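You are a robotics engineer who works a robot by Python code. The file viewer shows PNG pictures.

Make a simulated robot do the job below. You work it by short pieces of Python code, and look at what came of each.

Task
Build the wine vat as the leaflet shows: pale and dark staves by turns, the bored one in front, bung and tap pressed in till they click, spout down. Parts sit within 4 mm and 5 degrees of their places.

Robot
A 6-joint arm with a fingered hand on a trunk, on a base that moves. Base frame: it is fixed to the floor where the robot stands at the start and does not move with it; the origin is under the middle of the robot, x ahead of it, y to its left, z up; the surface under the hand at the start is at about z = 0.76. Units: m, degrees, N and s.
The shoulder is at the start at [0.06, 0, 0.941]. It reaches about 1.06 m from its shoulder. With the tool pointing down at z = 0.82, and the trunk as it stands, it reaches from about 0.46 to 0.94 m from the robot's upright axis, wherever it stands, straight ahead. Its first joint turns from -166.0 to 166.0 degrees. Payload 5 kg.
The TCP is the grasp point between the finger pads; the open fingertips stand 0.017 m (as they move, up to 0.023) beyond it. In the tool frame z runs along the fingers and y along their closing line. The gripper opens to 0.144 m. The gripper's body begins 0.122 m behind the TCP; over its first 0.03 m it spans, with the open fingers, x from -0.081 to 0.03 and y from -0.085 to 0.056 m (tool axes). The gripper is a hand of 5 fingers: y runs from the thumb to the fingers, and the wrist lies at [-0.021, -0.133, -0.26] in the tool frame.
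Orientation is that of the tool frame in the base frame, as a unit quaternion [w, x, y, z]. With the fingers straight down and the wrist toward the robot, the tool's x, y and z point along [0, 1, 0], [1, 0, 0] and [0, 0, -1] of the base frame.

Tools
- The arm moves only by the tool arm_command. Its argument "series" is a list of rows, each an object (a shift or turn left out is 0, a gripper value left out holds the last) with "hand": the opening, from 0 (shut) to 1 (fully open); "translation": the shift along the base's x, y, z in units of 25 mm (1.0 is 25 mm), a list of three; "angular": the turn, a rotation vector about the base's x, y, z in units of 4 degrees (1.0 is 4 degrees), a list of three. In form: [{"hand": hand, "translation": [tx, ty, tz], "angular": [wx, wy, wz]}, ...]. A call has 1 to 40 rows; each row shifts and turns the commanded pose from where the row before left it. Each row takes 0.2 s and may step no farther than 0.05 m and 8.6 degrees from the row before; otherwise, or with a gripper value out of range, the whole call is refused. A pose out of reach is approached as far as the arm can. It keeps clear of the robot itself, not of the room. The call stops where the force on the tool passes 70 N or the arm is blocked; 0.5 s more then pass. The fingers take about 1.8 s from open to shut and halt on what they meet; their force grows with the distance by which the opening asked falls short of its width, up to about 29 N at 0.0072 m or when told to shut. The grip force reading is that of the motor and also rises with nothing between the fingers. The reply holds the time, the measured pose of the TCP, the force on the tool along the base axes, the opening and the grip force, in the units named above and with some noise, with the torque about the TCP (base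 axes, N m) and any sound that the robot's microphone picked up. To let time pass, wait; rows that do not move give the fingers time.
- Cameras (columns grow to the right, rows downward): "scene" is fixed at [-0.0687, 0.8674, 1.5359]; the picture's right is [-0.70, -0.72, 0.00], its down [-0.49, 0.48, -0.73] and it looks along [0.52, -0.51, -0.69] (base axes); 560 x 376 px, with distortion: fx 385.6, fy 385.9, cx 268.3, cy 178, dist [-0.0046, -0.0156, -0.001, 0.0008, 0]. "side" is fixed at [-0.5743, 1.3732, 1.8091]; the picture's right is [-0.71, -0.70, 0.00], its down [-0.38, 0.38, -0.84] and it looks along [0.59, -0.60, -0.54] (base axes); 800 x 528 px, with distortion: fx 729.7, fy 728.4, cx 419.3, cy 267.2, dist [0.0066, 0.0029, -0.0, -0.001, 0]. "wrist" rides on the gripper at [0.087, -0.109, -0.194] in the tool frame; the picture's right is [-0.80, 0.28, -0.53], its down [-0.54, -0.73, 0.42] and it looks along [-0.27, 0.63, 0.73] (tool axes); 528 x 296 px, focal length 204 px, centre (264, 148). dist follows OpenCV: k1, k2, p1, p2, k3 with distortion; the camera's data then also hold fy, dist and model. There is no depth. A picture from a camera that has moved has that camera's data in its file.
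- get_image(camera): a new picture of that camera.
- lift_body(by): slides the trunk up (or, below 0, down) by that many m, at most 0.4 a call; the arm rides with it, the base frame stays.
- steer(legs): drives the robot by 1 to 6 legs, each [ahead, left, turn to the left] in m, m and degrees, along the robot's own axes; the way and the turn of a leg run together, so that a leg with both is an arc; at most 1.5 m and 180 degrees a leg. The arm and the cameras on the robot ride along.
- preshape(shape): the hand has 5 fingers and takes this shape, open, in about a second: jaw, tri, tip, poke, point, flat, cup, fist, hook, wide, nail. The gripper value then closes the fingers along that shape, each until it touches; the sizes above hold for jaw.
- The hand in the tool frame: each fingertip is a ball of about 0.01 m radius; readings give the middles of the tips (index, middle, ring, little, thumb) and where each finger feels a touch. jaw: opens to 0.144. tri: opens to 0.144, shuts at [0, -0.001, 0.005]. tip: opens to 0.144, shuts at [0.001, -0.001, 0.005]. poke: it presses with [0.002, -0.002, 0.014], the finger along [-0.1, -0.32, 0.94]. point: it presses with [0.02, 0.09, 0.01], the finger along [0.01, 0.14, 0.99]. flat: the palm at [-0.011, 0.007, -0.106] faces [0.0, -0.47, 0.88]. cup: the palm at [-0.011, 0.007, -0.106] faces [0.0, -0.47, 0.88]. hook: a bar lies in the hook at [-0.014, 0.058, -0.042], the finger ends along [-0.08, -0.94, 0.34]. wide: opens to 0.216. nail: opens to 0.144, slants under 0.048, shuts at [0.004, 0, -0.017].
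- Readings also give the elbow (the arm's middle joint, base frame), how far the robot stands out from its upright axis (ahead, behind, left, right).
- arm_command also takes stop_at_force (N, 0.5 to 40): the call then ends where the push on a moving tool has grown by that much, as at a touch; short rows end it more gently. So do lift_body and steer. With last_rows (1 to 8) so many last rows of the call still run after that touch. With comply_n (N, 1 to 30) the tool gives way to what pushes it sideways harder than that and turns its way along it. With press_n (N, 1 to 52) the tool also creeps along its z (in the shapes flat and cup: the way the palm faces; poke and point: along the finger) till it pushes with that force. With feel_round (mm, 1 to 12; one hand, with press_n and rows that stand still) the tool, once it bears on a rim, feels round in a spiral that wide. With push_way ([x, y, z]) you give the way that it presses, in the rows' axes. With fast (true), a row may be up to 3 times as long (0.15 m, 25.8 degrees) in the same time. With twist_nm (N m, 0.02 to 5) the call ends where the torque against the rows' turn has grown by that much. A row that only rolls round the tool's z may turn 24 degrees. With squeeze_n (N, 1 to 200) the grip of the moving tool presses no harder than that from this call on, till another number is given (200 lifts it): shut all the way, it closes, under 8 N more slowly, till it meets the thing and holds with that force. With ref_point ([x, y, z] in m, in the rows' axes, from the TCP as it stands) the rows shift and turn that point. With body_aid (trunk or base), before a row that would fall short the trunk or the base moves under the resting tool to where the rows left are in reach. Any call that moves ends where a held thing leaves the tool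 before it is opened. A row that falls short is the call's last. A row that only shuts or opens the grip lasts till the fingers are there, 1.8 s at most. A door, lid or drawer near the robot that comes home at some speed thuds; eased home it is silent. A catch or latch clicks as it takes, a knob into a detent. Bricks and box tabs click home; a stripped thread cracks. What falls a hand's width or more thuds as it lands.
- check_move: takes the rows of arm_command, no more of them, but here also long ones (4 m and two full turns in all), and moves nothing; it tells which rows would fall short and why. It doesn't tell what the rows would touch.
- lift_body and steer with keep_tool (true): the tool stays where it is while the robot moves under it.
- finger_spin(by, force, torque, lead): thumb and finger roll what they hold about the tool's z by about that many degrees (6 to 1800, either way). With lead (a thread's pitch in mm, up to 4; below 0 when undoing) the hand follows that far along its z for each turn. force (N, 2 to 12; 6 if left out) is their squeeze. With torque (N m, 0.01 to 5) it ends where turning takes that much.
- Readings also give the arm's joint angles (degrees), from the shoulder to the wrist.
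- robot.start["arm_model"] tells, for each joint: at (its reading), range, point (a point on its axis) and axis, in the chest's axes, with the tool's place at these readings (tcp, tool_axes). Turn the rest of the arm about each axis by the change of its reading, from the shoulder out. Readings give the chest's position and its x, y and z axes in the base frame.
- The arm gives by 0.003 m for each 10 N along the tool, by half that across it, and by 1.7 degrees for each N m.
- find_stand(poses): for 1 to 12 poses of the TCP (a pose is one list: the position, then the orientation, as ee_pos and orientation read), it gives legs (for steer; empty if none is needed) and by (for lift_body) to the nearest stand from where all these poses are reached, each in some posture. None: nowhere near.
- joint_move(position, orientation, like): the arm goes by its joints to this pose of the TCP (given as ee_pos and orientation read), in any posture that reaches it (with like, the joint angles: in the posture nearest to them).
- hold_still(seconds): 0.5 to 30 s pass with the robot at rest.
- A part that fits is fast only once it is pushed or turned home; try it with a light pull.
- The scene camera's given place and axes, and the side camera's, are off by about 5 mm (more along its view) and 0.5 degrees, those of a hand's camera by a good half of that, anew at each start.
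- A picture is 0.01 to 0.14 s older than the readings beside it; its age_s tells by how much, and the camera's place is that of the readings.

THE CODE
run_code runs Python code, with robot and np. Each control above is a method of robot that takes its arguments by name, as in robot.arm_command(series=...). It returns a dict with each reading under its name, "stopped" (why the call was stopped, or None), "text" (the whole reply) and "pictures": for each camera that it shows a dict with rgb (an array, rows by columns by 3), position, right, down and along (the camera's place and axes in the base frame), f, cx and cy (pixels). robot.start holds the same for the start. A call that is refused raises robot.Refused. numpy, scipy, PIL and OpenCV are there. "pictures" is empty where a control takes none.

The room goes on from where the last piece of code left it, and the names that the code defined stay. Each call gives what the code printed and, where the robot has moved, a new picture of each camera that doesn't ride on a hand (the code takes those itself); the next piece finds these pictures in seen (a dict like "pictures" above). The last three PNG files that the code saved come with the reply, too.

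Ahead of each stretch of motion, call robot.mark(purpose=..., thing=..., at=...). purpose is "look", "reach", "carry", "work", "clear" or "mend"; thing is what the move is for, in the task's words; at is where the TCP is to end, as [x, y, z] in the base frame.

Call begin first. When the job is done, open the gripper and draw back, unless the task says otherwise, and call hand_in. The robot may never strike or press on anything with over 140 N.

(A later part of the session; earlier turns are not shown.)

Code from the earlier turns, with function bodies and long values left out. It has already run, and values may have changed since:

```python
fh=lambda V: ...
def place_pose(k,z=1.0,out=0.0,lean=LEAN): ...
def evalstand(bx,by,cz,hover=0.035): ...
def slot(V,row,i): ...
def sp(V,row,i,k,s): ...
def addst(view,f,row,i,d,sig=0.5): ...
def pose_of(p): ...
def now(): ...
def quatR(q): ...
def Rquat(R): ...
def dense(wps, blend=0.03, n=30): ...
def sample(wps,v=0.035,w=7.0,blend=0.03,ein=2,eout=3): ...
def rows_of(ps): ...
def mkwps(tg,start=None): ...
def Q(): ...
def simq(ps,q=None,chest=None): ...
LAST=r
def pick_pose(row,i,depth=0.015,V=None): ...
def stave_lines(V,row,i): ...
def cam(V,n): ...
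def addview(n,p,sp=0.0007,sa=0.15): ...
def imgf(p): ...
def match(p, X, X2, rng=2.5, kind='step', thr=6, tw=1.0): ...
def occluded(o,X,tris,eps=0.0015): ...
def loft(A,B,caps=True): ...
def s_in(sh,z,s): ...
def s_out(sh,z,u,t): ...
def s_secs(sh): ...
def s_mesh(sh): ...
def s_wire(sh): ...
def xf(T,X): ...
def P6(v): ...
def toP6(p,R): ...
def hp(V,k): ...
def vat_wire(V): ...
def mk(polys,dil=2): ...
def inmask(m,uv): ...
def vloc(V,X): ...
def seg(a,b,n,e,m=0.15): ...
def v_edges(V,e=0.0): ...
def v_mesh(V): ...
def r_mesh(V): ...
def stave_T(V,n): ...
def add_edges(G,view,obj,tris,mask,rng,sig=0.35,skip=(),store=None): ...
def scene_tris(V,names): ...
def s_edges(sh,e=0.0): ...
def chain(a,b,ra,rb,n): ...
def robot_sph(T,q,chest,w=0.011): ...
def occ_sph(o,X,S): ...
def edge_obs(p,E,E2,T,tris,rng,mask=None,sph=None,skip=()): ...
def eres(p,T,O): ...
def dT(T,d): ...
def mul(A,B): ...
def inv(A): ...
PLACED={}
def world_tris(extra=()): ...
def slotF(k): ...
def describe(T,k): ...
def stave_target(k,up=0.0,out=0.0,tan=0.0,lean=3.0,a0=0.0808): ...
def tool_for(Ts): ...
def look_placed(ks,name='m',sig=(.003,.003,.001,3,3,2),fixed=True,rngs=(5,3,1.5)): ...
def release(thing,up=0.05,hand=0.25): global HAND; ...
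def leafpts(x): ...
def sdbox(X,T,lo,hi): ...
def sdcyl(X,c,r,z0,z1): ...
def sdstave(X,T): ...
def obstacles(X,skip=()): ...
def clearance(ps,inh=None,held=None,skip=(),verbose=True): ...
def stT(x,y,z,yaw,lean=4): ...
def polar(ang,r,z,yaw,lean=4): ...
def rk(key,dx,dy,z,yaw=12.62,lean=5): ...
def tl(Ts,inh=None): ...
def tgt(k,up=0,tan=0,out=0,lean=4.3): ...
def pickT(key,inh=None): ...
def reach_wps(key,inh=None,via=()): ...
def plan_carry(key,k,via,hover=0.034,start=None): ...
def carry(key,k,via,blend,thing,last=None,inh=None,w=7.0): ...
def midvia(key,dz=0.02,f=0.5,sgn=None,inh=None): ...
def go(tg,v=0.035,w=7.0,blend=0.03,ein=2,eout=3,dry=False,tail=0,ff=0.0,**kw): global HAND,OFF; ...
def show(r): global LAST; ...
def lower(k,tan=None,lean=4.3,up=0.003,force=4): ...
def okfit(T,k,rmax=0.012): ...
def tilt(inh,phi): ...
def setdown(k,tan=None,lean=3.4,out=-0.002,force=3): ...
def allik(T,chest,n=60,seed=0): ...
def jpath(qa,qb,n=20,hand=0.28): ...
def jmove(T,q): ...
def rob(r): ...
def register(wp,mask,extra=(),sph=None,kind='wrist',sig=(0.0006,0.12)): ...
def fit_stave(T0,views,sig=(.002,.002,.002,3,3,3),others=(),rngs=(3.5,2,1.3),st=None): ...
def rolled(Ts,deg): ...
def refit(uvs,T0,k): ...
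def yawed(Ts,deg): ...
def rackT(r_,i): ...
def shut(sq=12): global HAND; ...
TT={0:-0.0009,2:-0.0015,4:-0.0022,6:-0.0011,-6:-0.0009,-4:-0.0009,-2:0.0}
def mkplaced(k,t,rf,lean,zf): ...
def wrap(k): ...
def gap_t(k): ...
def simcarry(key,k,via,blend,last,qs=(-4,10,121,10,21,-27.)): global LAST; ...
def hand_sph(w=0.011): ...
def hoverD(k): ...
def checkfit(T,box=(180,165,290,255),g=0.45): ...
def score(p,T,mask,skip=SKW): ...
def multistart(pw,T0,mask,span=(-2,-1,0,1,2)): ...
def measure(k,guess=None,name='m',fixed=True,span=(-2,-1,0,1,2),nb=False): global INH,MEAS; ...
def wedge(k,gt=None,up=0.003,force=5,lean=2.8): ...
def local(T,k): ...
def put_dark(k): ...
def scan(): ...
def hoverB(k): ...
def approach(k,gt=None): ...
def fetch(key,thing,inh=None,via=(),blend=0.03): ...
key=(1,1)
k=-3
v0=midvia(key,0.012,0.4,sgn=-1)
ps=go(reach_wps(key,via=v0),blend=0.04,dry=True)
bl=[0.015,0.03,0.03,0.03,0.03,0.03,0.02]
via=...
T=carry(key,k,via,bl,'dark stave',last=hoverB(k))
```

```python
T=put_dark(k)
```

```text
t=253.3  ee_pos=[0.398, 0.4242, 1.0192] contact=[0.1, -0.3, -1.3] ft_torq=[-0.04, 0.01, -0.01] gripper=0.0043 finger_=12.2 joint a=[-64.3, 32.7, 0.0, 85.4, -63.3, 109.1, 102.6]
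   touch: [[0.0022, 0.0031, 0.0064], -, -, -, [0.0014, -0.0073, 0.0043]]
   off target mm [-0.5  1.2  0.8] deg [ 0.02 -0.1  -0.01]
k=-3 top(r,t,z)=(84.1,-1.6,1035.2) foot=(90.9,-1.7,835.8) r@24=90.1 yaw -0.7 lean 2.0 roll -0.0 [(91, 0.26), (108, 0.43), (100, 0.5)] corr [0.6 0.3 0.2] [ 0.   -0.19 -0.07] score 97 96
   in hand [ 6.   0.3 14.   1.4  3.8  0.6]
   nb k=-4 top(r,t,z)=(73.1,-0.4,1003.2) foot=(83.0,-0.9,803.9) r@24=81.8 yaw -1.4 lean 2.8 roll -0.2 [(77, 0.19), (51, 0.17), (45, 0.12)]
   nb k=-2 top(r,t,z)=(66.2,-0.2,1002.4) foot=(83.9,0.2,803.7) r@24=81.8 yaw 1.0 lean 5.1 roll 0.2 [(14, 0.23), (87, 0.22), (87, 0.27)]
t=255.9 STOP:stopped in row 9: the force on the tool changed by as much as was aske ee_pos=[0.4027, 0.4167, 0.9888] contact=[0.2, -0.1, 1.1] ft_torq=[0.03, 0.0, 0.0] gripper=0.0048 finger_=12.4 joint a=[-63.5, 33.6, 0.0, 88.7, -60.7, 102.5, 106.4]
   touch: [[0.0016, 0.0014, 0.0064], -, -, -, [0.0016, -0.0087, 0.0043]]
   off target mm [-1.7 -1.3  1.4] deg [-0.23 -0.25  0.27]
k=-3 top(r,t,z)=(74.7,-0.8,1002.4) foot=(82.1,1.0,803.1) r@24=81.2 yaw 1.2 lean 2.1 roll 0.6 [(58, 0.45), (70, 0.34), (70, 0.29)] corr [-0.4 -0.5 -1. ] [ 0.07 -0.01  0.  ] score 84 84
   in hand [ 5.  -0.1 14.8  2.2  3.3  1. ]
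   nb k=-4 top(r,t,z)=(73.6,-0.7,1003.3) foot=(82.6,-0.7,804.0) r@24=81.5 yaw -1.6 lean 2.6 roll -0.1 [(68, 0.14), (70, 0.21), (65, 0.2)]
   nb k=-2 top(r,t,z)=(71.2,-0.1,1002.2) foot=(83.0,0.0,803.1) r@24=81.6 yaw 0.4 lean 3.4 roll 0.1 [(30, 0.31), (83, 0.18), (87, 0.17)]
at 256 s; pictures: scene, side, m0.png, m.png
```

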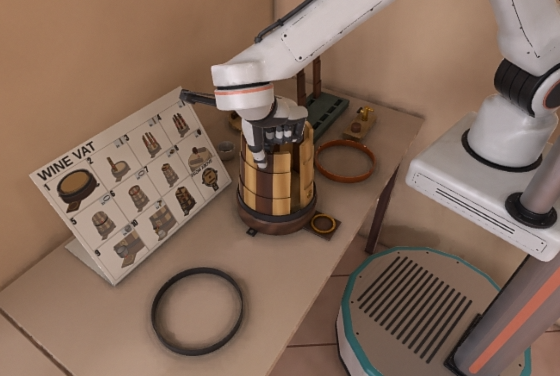

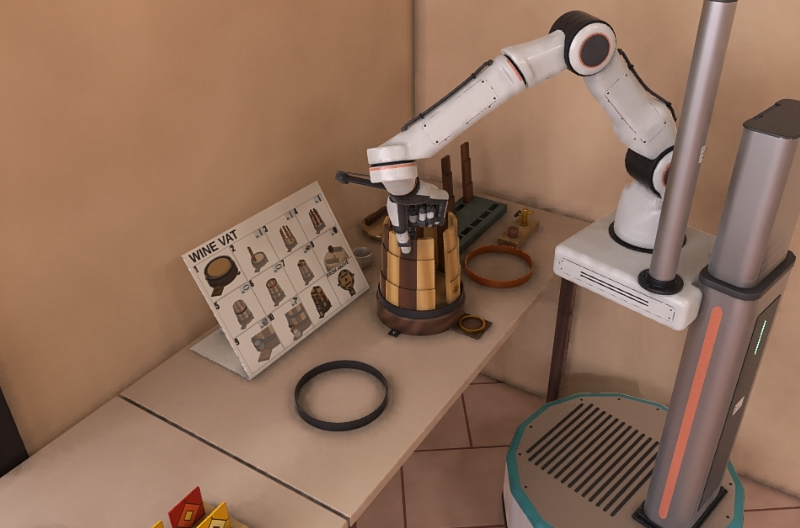

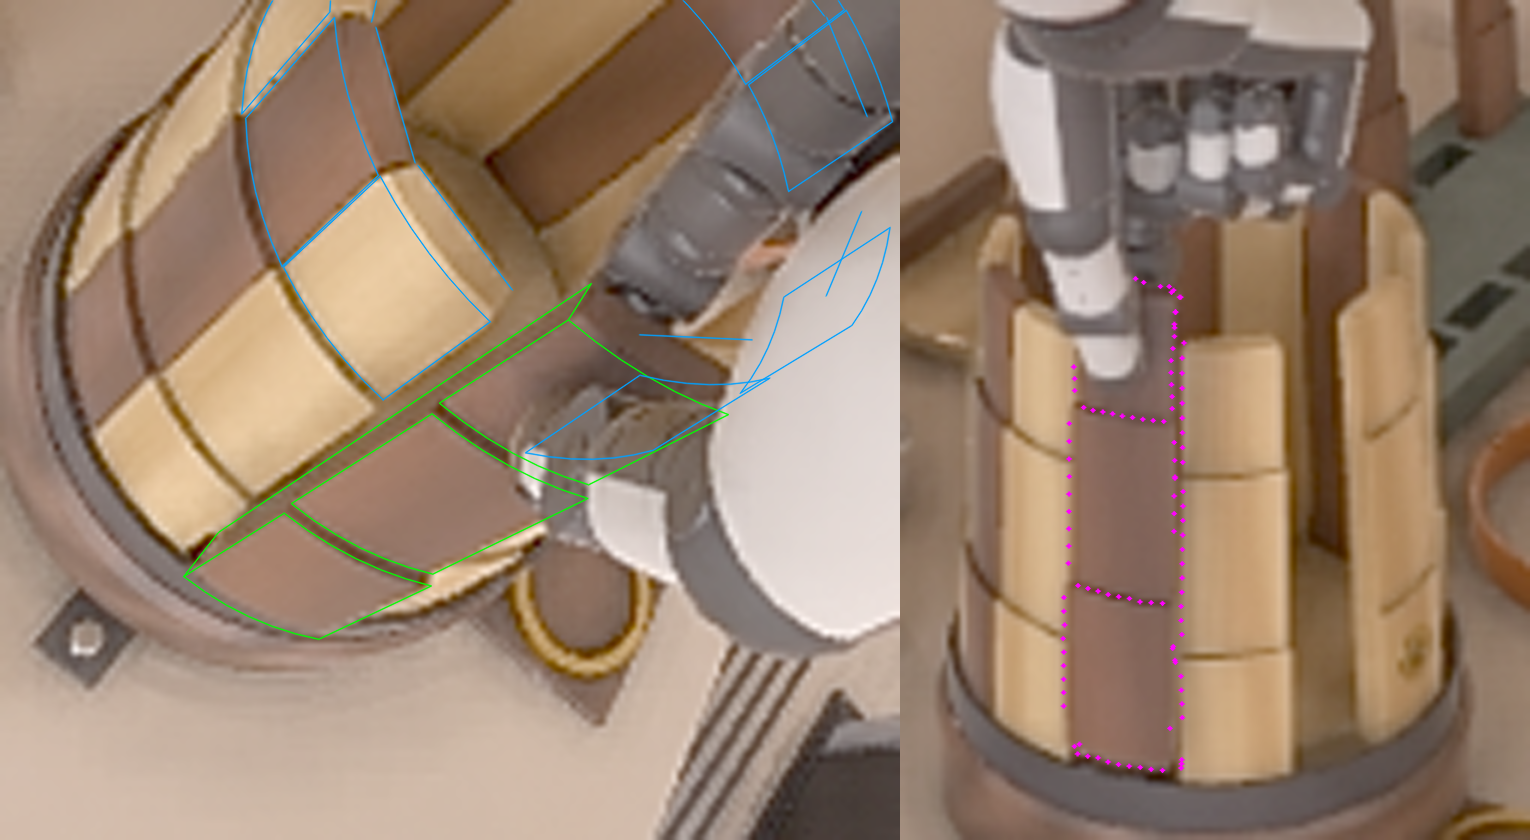

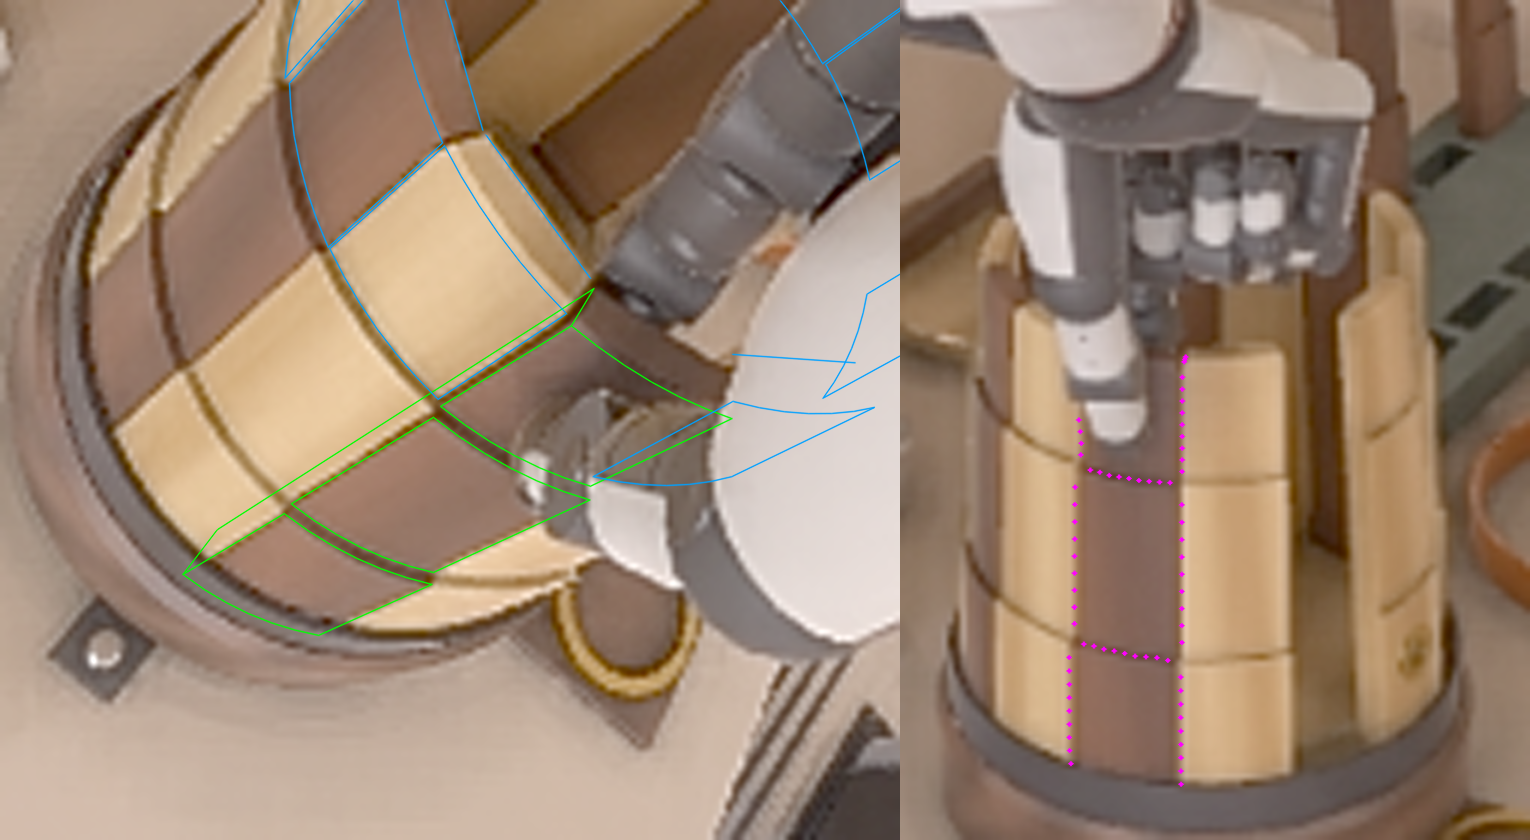

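```python
release('dark stave'); PLACED[k]=T
look_placed([-3,-2,0,2],sig=(.002,.002,.001,1.5,1.5,1),rngs=(2.5,1.5))
key=(1,4);k=1
v0=midvia(key,0.012,0.4,sgn=-1)
ps=go(reach_wps(key,via=v0),blend=0.04,dry=True);clearance(ps)
via=[rk(key,-0.05,0.0,1.026,14,5),polar(-100,0.17,1.04,25,4),polar(-132,0.128,1.044,36,3.5)]
bl=[0.015,0.03,0.04,0.02]
simcarry(key,k,via,bl,hoverB(k),qs=(7,27,104,27,23,-53))
k=-1
via=[rk(key,-0.05,0.0,1.026,12,5),polar(-100,0.18,1.04,0,4),polar(-135,0.135,1.044,-10,3),polar(-165,0.125,1.044,-15,3),polar(-188,0.12,1.044,-14,3)]
simcarry(key,k,via,0.03,hoverB(k),qs=(7,27,104,27,23,-53))
```

```text
t=258.4  ee_pos=[0.4024, 0.4158, 1.0374] contact=[0.4, 0.8, 0.8] ft_torq=[-0.03, 0.0, 0.01] gripper=0.0391 finger_=0.0 joint a=[-63.5, 29.9, 0.0, 86.8, -63.7, 109.0, 100.6]
k=-3 top(r,t,z)=(72.4,0.2,1002.7) foot=(82.4,0.2,803.5) r@24=81.2 yaw 0.8 lean 2.9 roll 0.0 [(64, 0.34), (80, 0.33), (80, 0.27)]
k=-2 top(r,t,z)=(71.9,-0.1,1002.6) foot=(82.7,-0.2,803.4) r@24=81.4 yaw -0.1 lean 3.1 roll -0.0 [(47, 0.54), (87, 0.18), (87, 0.19)]
k=0 top(r,t,z)=(66.9,-0.2,1003.2) foot=(83.7,0.7,804.4) r@24=81.7 yaw 0.4 lean 4.8 roll 0.3 [(19, 0.09), (111, 0.22), (108, 0.38)]
k=2 top(r,t,z)=(72.7,-1.8,1003.7) foot=(81.1,-0.6,804.4) r@24=80.1 yaw -0.6 lean 2.4 roll 0.3 [(21, 0.15), (52, 0.42), (55, 0.46)]
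n=20 err=0.0000 minsv=0.049 margin=29 maxstep=20 end=[  7.  27. 104.  26.  23. -53.]
p-3:23 p-3:19 p-3:20 p-3:37 p5:30 p4:27 p4:29 p4:32 p4:52 p4:81 p4:113 p4:146 r14:122 r14:96 r14:75 r14:61 r14:53 r14:26 r14:10 r14:9 r14:8
n=19 err=0.0000 minsv=0.032 margin=-2 maxstep=10 end=[-42. -17. 145. -13.  19.   7.]
r16:46/rack:-17 r16:52/rack:-10 r16:65/rack:6 r16:81/rack:27 r16:90/rack:38 r16:108/rack:43 r16:129/rack:45 r16:155/rack:46 r16:183/rack:48 p3:186/rack:55 p3:158/rack:68 p3:130/table:77 p3:104/table:79 p3:83/vat:73 p2:61/vat:57 p2:44/vat:45 p2:32/vat:39 p2:21/vat:28 p2:16/p2:15 p0:16/p2:8
n=22 err=0.0000 minsv=0.035 margin=-0 maxstep=16 end=[-69.   3. 125. -63.  66.  92.]
r16:46/rack:-17 r16:52/rack:-10 r16:66/rack:6 r16:81/rack:27 r16:92/rack:39 r16:110/rack:44 r16:134/rack:45 r16:161/rack:47 r16:190/rack:50 p3:178/rack:59 p3:153/rack:74 p3:131/table:78 p2:110/table:79 p2:91/vat:68 p2:69/vat:51 p2:54/vat:37 p2:41/vat:30 p2:37/p0:23 p0:31/p0:25 p0:29/p0:26 p0:24/vat:28 p0:18/p0:14 p0:16/p0:7
at 258 s; pictures: scene, side, m.png
```

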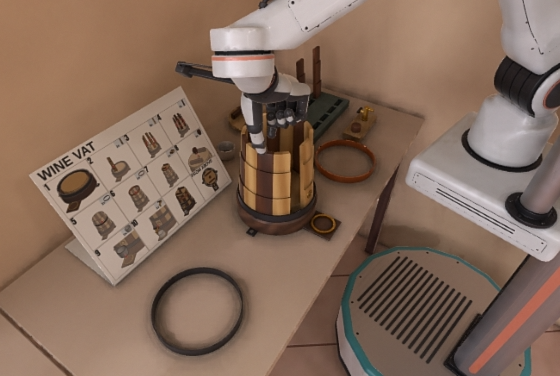

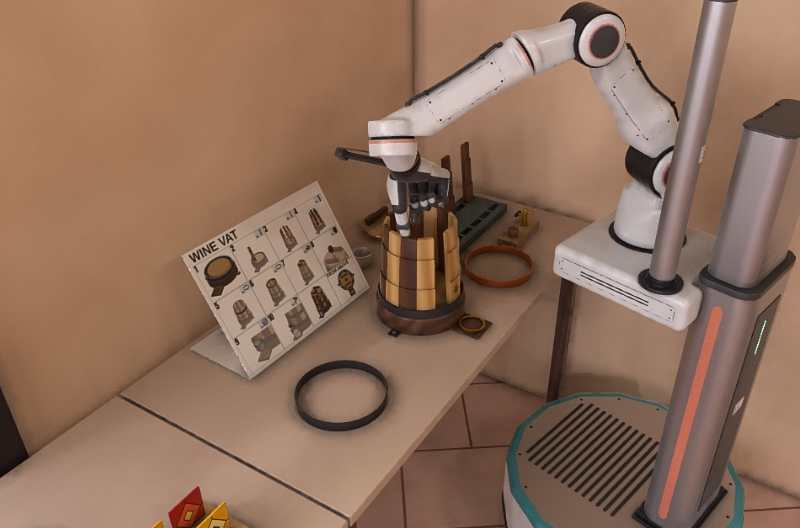

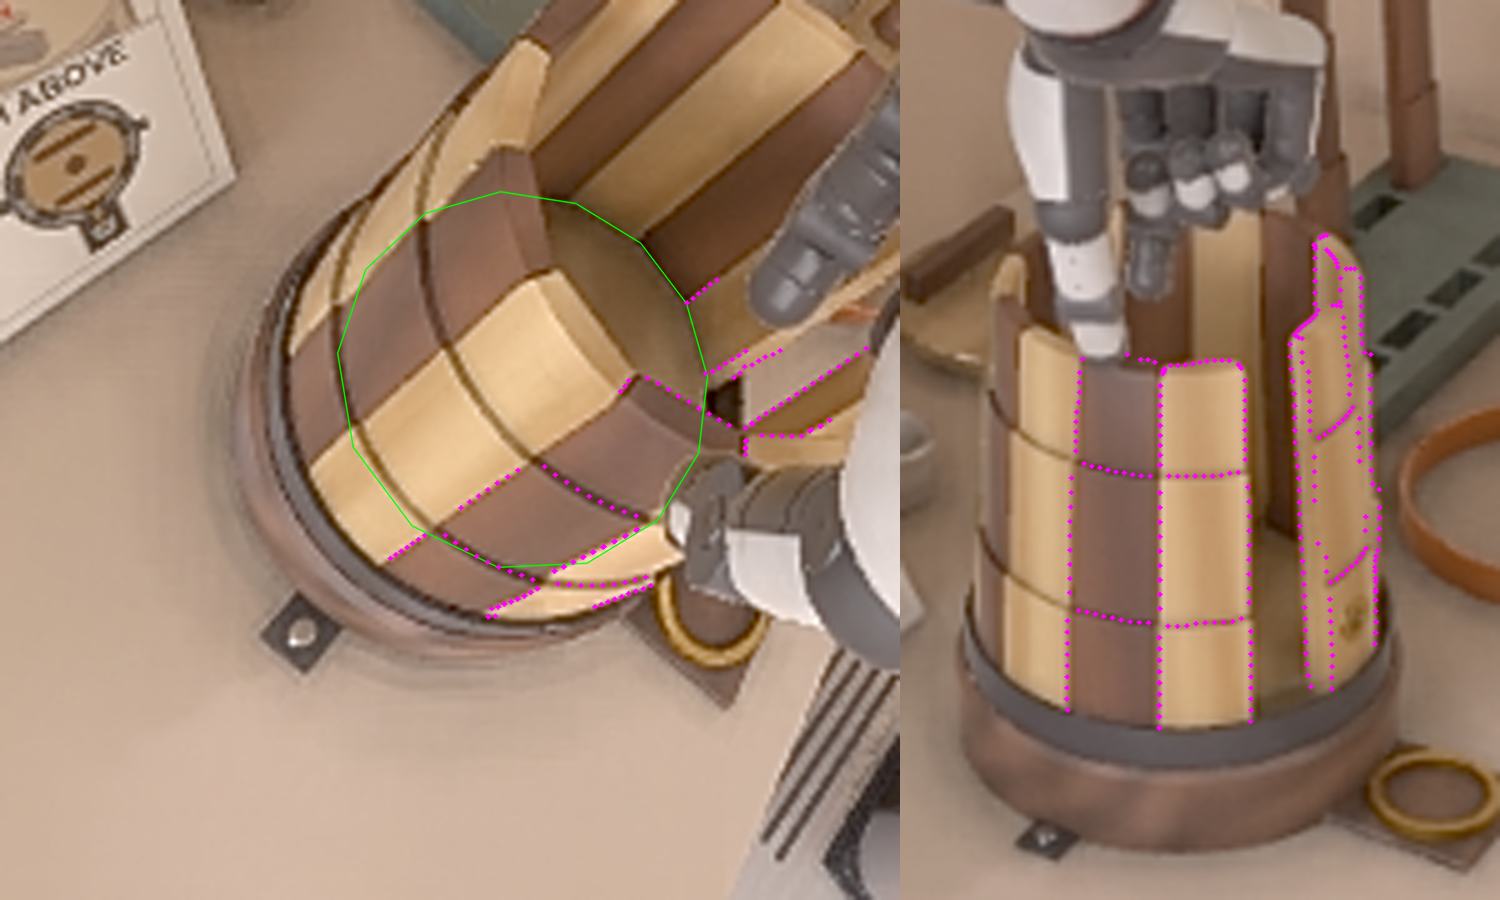

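```python
L0=LAST
for cz in (1.08,1.05):
    LAST=dict(L0);LAST['chest position']=[0.0018,0,cz]
    k=1;via=[rk(key,-0.05,0.0,1.026,14,5),polar(-100,0.17,1.04,25,4),polar(-132,0.128,1.044,36,3.5)]
    simcarry(key,k,via,bl,hoverB(k),qs=(7,27,104,27,23,-53))
    k=-1;via=[rk(key,-0.05,0.0,1.026,12,5),polar(-100,0.18,1.04,0,4),polar(-135,0.135,1.044,-10,3),polar(-165,0.125,1.044,-15,3),polar(-188,0.12,1.044,-14,3)]
    simcarry(key,k,via,0.03,hoverB(k),qs=(7,27,104,27,23,-53))
LAST=L0
robot.mark(purpose='reach',thing='dark stave',at=[float(x) for x in pickT(key)[0]])
r=robot.lift_body(by=-0.09,keep_tool=True);show(r);print(r['chest position'])
```

```text
n=19 err=0.0000 minsv=0.054 margin=5 maxstep=7 end=[-42. -24. 138. -14.  35.  -0.]
r16:46/rack:-17 r16:52/rack:-10 r16:65/rack:6 r16:81/rack:27 r16:90/rack:38 r16:108/rack:43 r16:129/rack:45 r16:155/rack:46 r16:183/rack:48 p3:186/rack:55 p3:158/rack:68 p3:130/table:77 p3:104/table:79 p3:83/vat:73 p2:61/vat:57 p2:44/vat:45 p2:32/vat:39 p2:21/vat:28 p2:16/p2:15 p0:16/p2:8
n=22 err=0.0000 minsv=0.059 margin=7 maxstep=11 end=[-69.  -3. 119. -62.  77.  79.]
r16:46/rack:-17 r16:52/rack:-10 r16:66/rack:6 r16:81/rack:27 r16:92/rack:39 r16:110/rack:44 r16:134/rack:45 r16:161/rack:47 r16:190/rack:50 p3:178/rack:59 p3:153/rack:74 p3:131/table:78 p2:110/table:79 p2:91/vat:68 p2:69/vat:51 p2:54/vat:37 p2:41/vat:30 p2:37/p0:23 p0:31/p0:25 p0:29/p0:26 p0:24/vat:28 p0:18/p0:14 p0:16/p0:7
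n=19 err=0.0000 minsv=0.061 margin=9 maxstep=6 end=[-42. -26. 135. -15.  40.  -3.]
r16:46/rack:-17 r16:52/rack:-10 r16:65/rack:6 r16:81/rack:27 r16:90/rack:38 r16:108/rack:43 r16:129/rack:45 r16:155/rack:46 r16:183/rack:48 p3:186/rack:55 p3:158/rack:68 p3:130/table:77 p3:104/table:79 p3:83/vat:73 p2:61/vat:57 p2:44/vat:45 p2:32/vat:39 p2:21/vat:28 p2:16/p2:15 p0:16/p2:8
n=22 err=0.0000 minsv=0.067 margin=10 maxstep=10 end=[-69.  -4. 116. -62.  81.  75.]
r16:46/rack:-17 r16:52/rack:-10 r16:66/rack:6 r16:81/rack:27 r16:92/rack:39 r16:110/rack:44 r16:134/rack:45 r16:161/rack:47 r16:190/rack:50 p3:178/rack:59 p3:153/rack:74 p3:131/table:78 p2:110/table:79 p2:91/vat:68 p2:69/vat:51 p2:54/vat:37 p2:41/vat:30 p2:37/p0:23 p0:31/p0:25 p0:29/p0:26 p0:24/vat:28 p0:18/p0:14 p0:16/p0:7
t=260.5  ee_pos=[0.4021, 0.4176, 1.0387] contact=[-0.6, -0.2, -0.7] ft_torq=[0.0, -0.07, -0.01] gripper=0.0391 finger_=0.1 joint a=[-63.5, 25.9, 0.0, 79.9, -72.0, 123.4, 87.5]
[-0.0005, 0.0017, 1.0696]
at 261 s; pictures: scene, side
```

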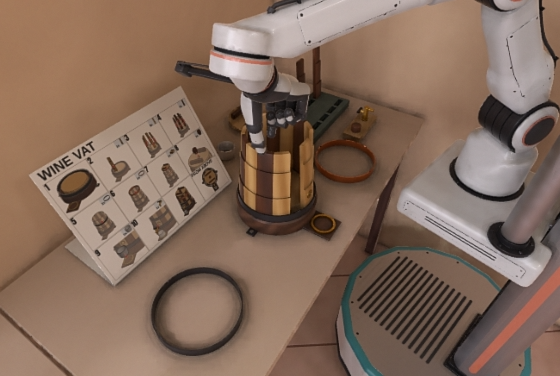

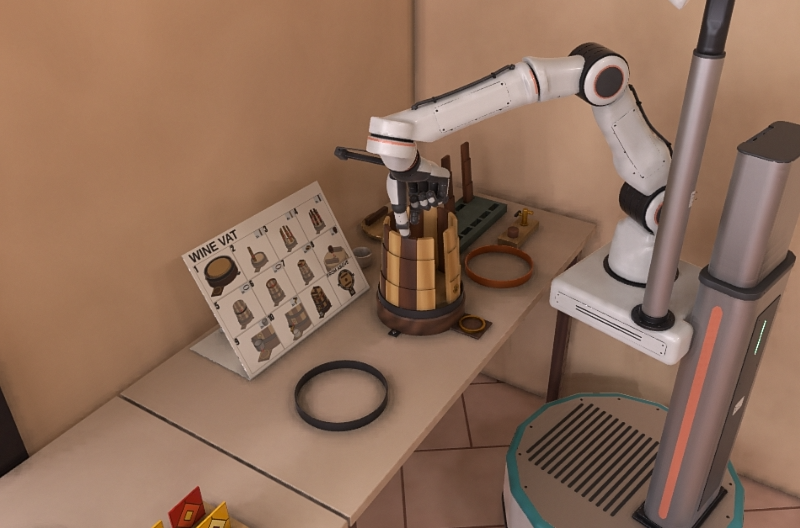

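```python
TT[0]=-0.0003;TT[2]=-0.0013;TT[-2]=-0.0001
k=1;via=[rk(key,-0.05,0.0,1.026,14,5),polar(-100,0.17,1.04,25,4),polar(-132,0.128,1.044,36,3.5)]
v0=midvia(key,0.012,0.4,sgn=-1)
ps=go(reach_wps(key,via=v0),blend=0.04,dry=True);clearance(ps)
fetch(key,'dark stave',via=v0,blend=0.04)
T=carry(key,k,via,bl,'dark stave',last=hoverB(k))
```

```text
n=20 err=0.0000 minsv=0.073 margin=36 maxstep=16 end=[  7.  20. 100.  13.  35. -44.]
p-3:24 p-3:20 p-3:20 p-3:36 p5:31 p5:28 p4:29 p4:31 p4:51 p4:80 p4:112 p4:145 r14:123 r14:97 r14:75 r14:61 r14:53 r14:26 r14:10 r14:9 r14:8
t=265.6  ee_pos=[0.6974, -0.0145, 0.9498] contact=[0.0, -0.5, -0.9] ft_torq=[0.01, 0.01, -0.01] gripper=0.0371 finger_=0.1 joint a=[6.6, 19.4, 0.0, 100.5, 12.2, 34.4, -43.3]
   off target mm [-0.4  0.8 -0.7] deg [-0.2   0.1  -0.14]
t=267.3  ee_pos=[0.6973, -0.0146, 0.9495] contact=[0.2, 0.4, -0.5] ft_torq=[0.01, 0.01, 0.01] gripper=0.008 finger_=11.7 joint a=[6.6, 19.4, 0.0, 100.5, 12.2, 34.4, -43.3]
   mean force: [-0.07, 0.11, 0.11] | touch: [[0.0017, 0.0018, 0.005], -, -, -, [0.0002, -0.0089, 0.0039]]
t=271.7  ee_pos=[0.3595, 0.282, 1.0287] contact=[0.1, -0.2, -0.6] ft_torq=[0.01, 0.0, 0.0] gripper=0.0074 finger_=12.0 joint a=[-41.6, -25.5, 0.0, 137.0, -14.4, 37.3, -1.8]
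   touch: [[0.0025, 0.0015, 0.005], -, -, -, [0.0014, -0.0095, 0.0037]]
   off target mm [-3.9 -3.1  1.9] deg [ 0.08  0.16 -0.17]
k=1 top(r,t,z)=(97.7,-1.4,1042.9) foot=(110.9,-0.6,843.8) r@24=109.3 yaw 0.1 lean 3.8 roll 0.2 [(96, 0.28), (95, 0.36), (90, 0.34)] corr [ 0.6 -0.2  0.7] [-0.06 -0.16 -0.01] score 96 95
   in hand [ 5.4  0.3 13.8  1.6  3.3  0.2]
at 272 s; pictures: scene, side, m.png
```

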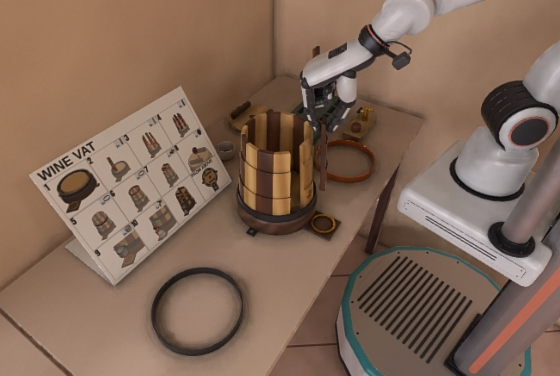

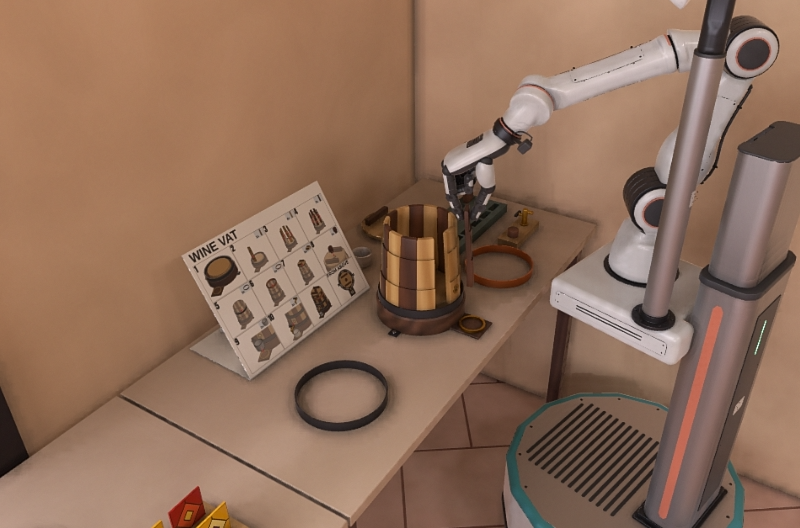

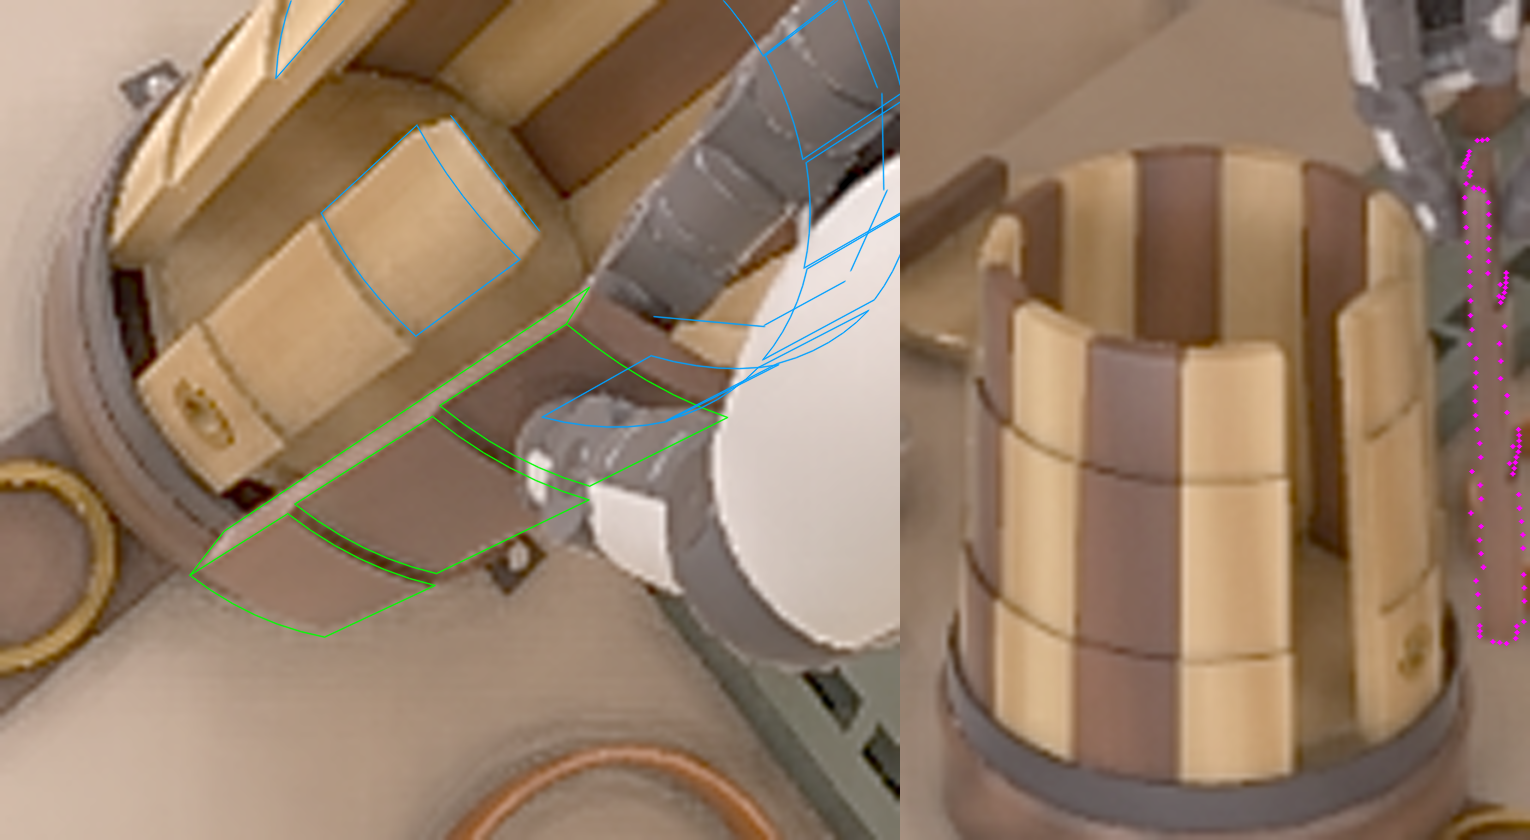

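```python
T=put_dark(k)
```

```text
t=273.4  ee_pos=[0.3699, 0.2915, 1.02] contact=[0.3, -0.2, -0.6] ft_torq=[0.0, -0.03, -0.03] gripper=0.0075 finger_=11.7 joint a=[-42.0, -24.0, 0.0, 138.0, -14.7, 32.0, 1.4]
   touch: [[0.0015, 0.0025, 0.0051], -, -, -, [0.0013, -0.0083, 0.0036]]
   off target mm [ 0.  -0.3  0.2] deg [ 0.11 -0.14  0.02]
k=1 top(r,t,z)=(84.5,-0.2,1034.5) foot=(92.2,-0.2,835.1) r@24=91.3 yaw -0.7 lean 2.2 roll -0.0 [(94, 0.31), (87, 0.36), (85, 0.34)] corr [ 0.2 -0.1  0.5] [-0.02 -0.08  0.03] score 91 86
   in hand [ 5.   0.6 14.3  0.8  3.8  0.1]
   nb k=0 top(r,t,z)=(66.6,-0.7,1002.6) foot=(82.9,-0.3,803.7) r@24=80.9 yaw 0.8 lean 4.7 roll 0.2 [(73, 0.17), (114, 0.21), (109, 0.22)]
   nb k=2 top(r,t,z)=(72.6,-2.4,1003.5) foot=(82.1,-1.5,804.3) r@24=81.0 yaw -0.9 lean 2.8 roll 0.2 [(16, 0.22), (16, 0.37), (23, 0.61)]
t=275.9 STOP:stopped in row 9: the force on the tool changed by as much as was aske ee_pos=[0.3796, 0.2969, 0.9894] contact=[0.0, 0.3, 0.0] ft_torq=[0.01, 0.03, 0.02] gripper=0.0079 finger_=11.7 joint a=[-40.8, -19.2, 0.0, 138.8, -11.0, 26.0, 0.2]
   touch: [[0.0021, 0.003, 0.0048], -, -, -, [0.001, -0.009, 0.004]]
   off target mm [ 2.6 -0.7  2.8] deg [ 0.04  0.28 -0.12]
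k=1 top(r,t,z)=(74.0,-0.6,1004.1) foot=(82.8,-1.1,804.8) r@24=81.7 yaw -2.3 lean 2.5 roll -0.2 [(59, 0.26), (58, 0.32), (55, 0.39)] corr [-0.   0.6 -0. ] [ 0.04  0.09 -0.01] score 80 79
   in hand [ 3.8  2.7 15.9 -1.4  3.2 -0.5]
   nb k=0 top(r,t,z)=(66.6,-0.8,1002.7) foot=(82.7,-0.7,803.9) r@24=80.8 yaw 0.5 lean 4.6 roll 0.1 [(48, 0.19), (116, 0.24), (113, 0.24)]
   nb k=2 top(r,t,z)=(71.5,-1.5,1002.8) foot=(83.2,1.3,803.7) r@24=81.8 yaw -0.9 lean 3.4 roll 0.8 [(20, 0.24), (21, 0.54), (21, 0.37)]
at 276 s; pictures: scene, side, m0.png, m.png
```

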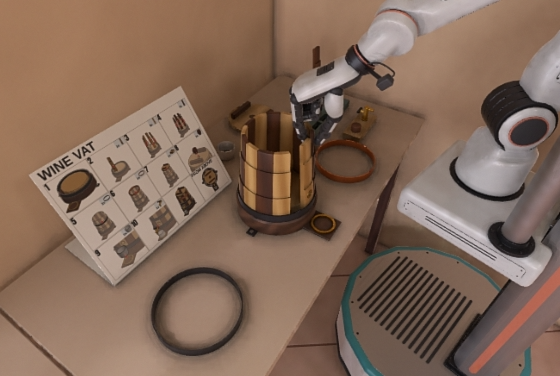

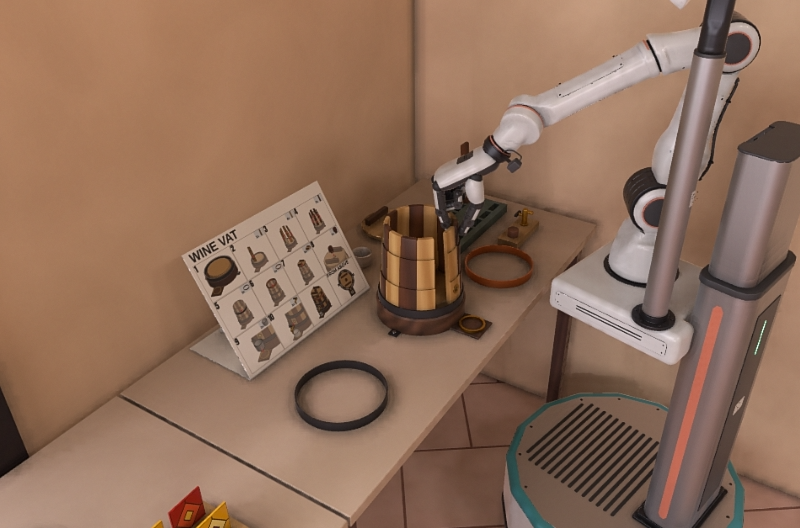

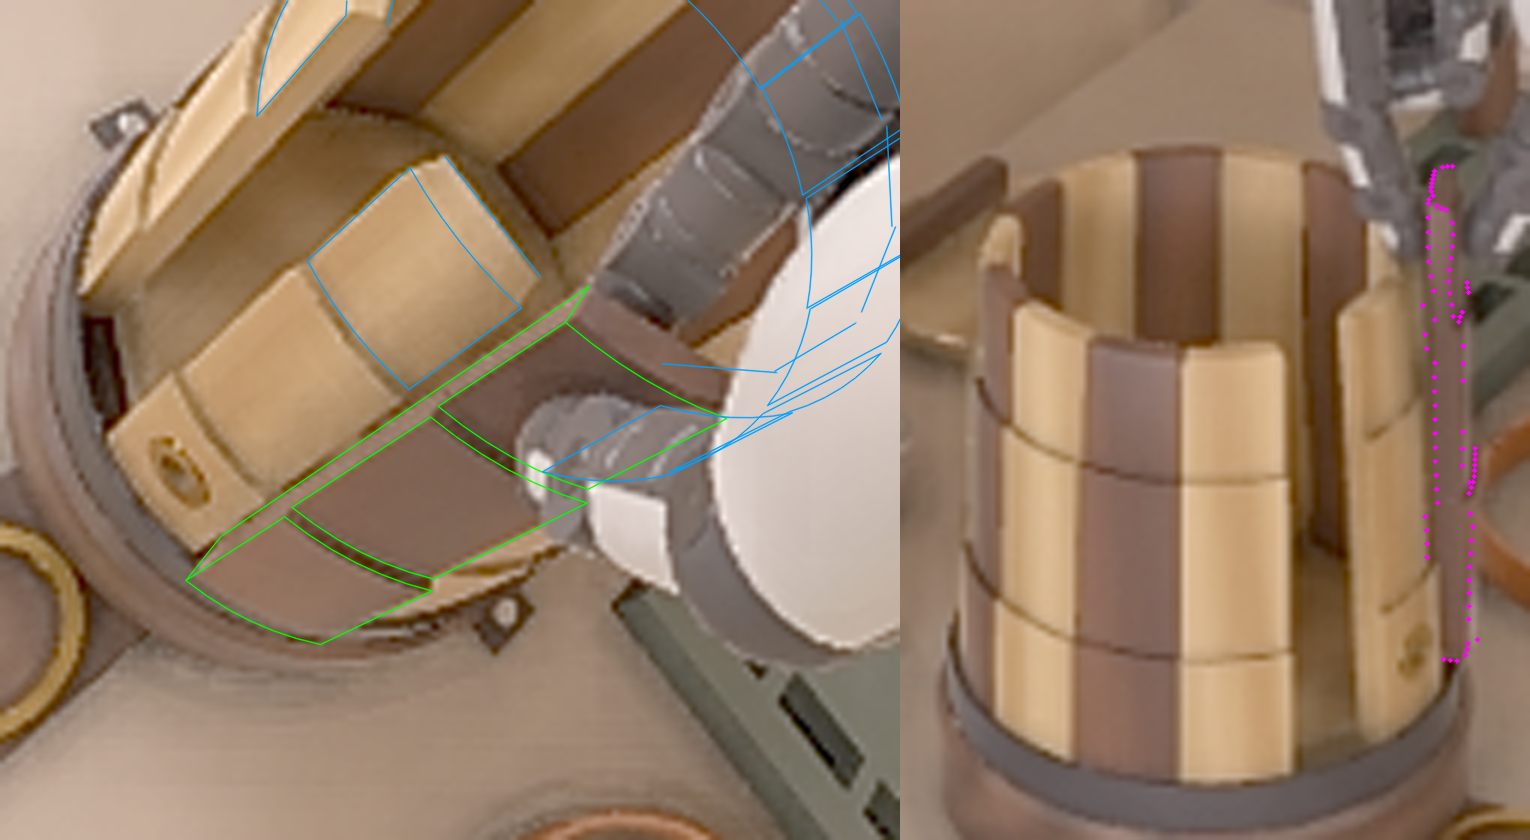

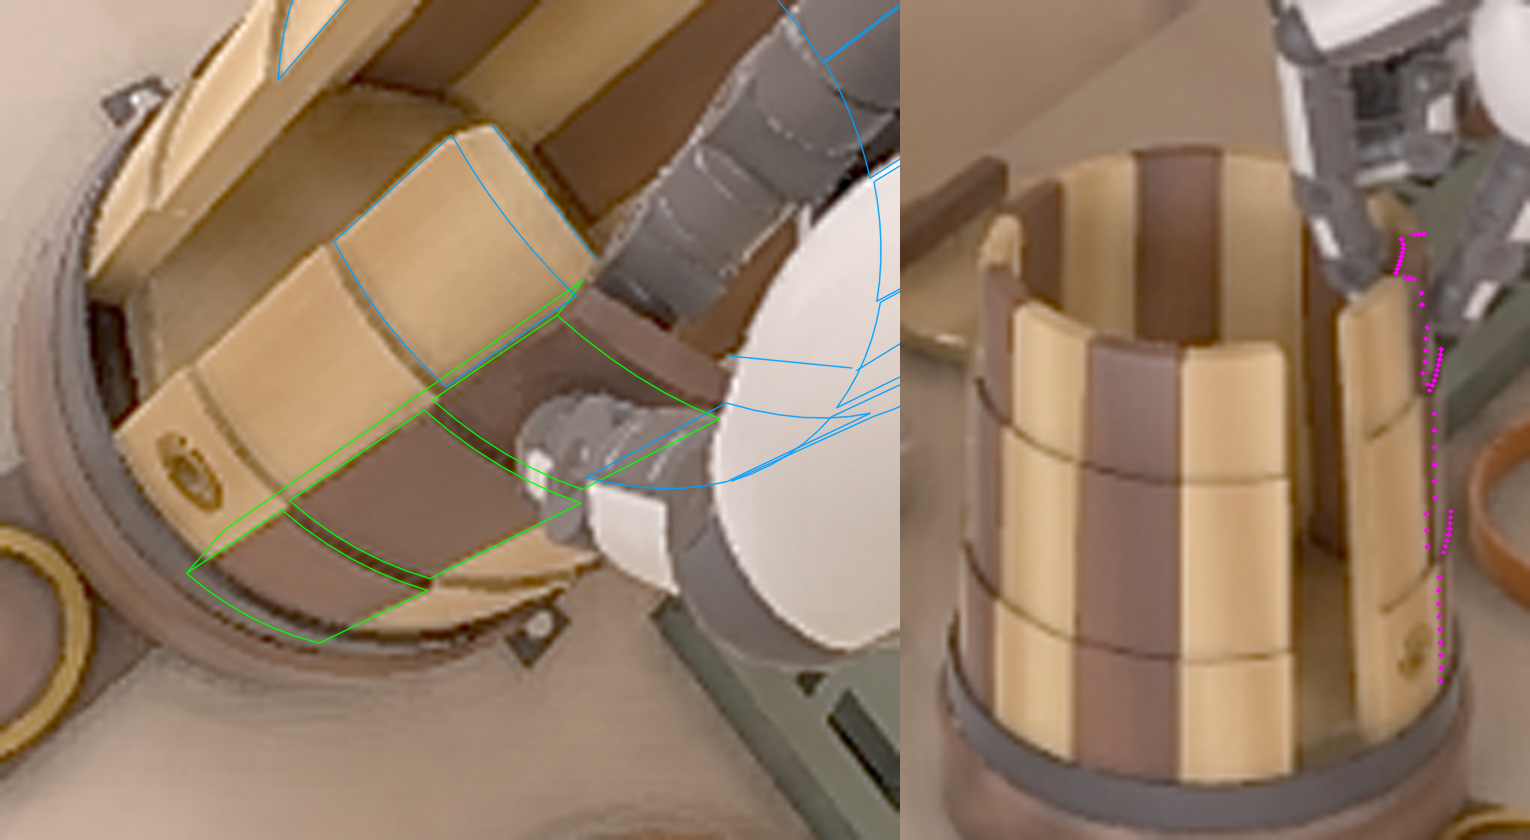

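```python
release('dark stave'); PLACED[k]=T
look_placed([1,0,2,-2],sig=(.002,.002,.001,1.5,1.5,1),rngs=(2.5,1.5))
key=(1,6);k=-1
v0=midvia(key,0.012,0.4,sgn=1)
ps=go(reach_wps(key,via=v0),blend=0.04,dry=True);clearance(ps)
via=[rk(key,-0.05,0.0,1.026,12,5),polar(-100,0.2,1.04,0,4),polar(-135,0.138,1.044,-8,3),polar(-165,0.127,1.044,-13,3),polar(-188,0.122,1.044,-13,3)]
bl=[0.015,0.03,0.05,0.03,0.03,0.02]
simcarry(key,k,via,bl,hoverB(k),qs=(17,33,94,28,32,-67))
```

```text
t=278.3  ee_pos=[0.3791, 0.2962, 1.0397] contact=[-0.6, -0.4, -0.8] ft_torq=[0.01, 0.03, -0.01] gripper=0.0348 finger_=0.1 joint a=[-41.0, -22.7, 0.0, 133.9, -12.7, 35.8, -3.4]
k=1 top(r,t,z)=(73.8,-0.3,1003.5) foot=(82.5,-0.9,804.2) r@24=81.5 yaw -2.4 lean 2.5 roll -0.3 [(67, 0.35), (60, 0.59), (57, 0.6)]
k=0 top(r,t,z)=(66.9,-0.2,1002.7) foot=(82.8,-0.5,803.8) r@24=80.9 yaw 0.5 lean 4.6 roll -0.0 [(56, 0.17), (115, 0.24), (114, 0.26)]
k=2 top(r,t,z)=(72.6,-1.2,1003.1) foot=(82.5,-1.1,803.8) r@24=81.3 yaw -0.4 lean 2.8 roll 0.0 [(29, 0.21), (23, 0.43), (24, 0.34)]
k=-2 top(r,t,z)=(72.8,0.2,1003.0) foot=(81.9,-0.2,803.7) r@24=80.8 yaw 0.3 lean 2.6 roll -0.1 [(108, 0.3), (87, 0.19), (87, 0.21)]
n=21 err=0.0000 minsv=0.057 margin=13 maxstep=7 end=[ 17.  27.  90.  16.  43. -59.]
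p1:24 p1:24 p2:27 p3:25 p4:35 p4:60 p4:91 p4:123 p4:155 p3:186 r16:200 r16:174 r16:150 r16:128 r16:100 r16:76 r16:61 wallR:47 r16:25 r16:10 r16:9 r16:8
n=25 err=0.0000 minsv=0.060 margin=7 maxstep=11 end=[-68.  -3. 118. -62.  78.  77.]
wallR:34/rack:-16 wallR:34/rack:-10 wallR:34/rack:6 wallR:34/rack:27 wallR:37/rack:38 wallR:58/rack:43 wallR:87/rack:44 wallR:115/rack:46 wallR:143/rack:47 wallR:172/rack:50 wallR:200/rack:58 p3:221/rack:70 p3:194/table:77 p3:170/table:78 p3:145/table:79 p3:122/table:80 p3:97/vat:77 p2:75/vat:58 p2:58/p1:41 p1:41/p1:33 p1:34/p1:26 p1:28/p0:29 p0:30/vat:31 p0:26/vat:29 p0:18/p0:15 p-2:16/p-2:7
at 278 s; pictures: scene, side, m.png
```

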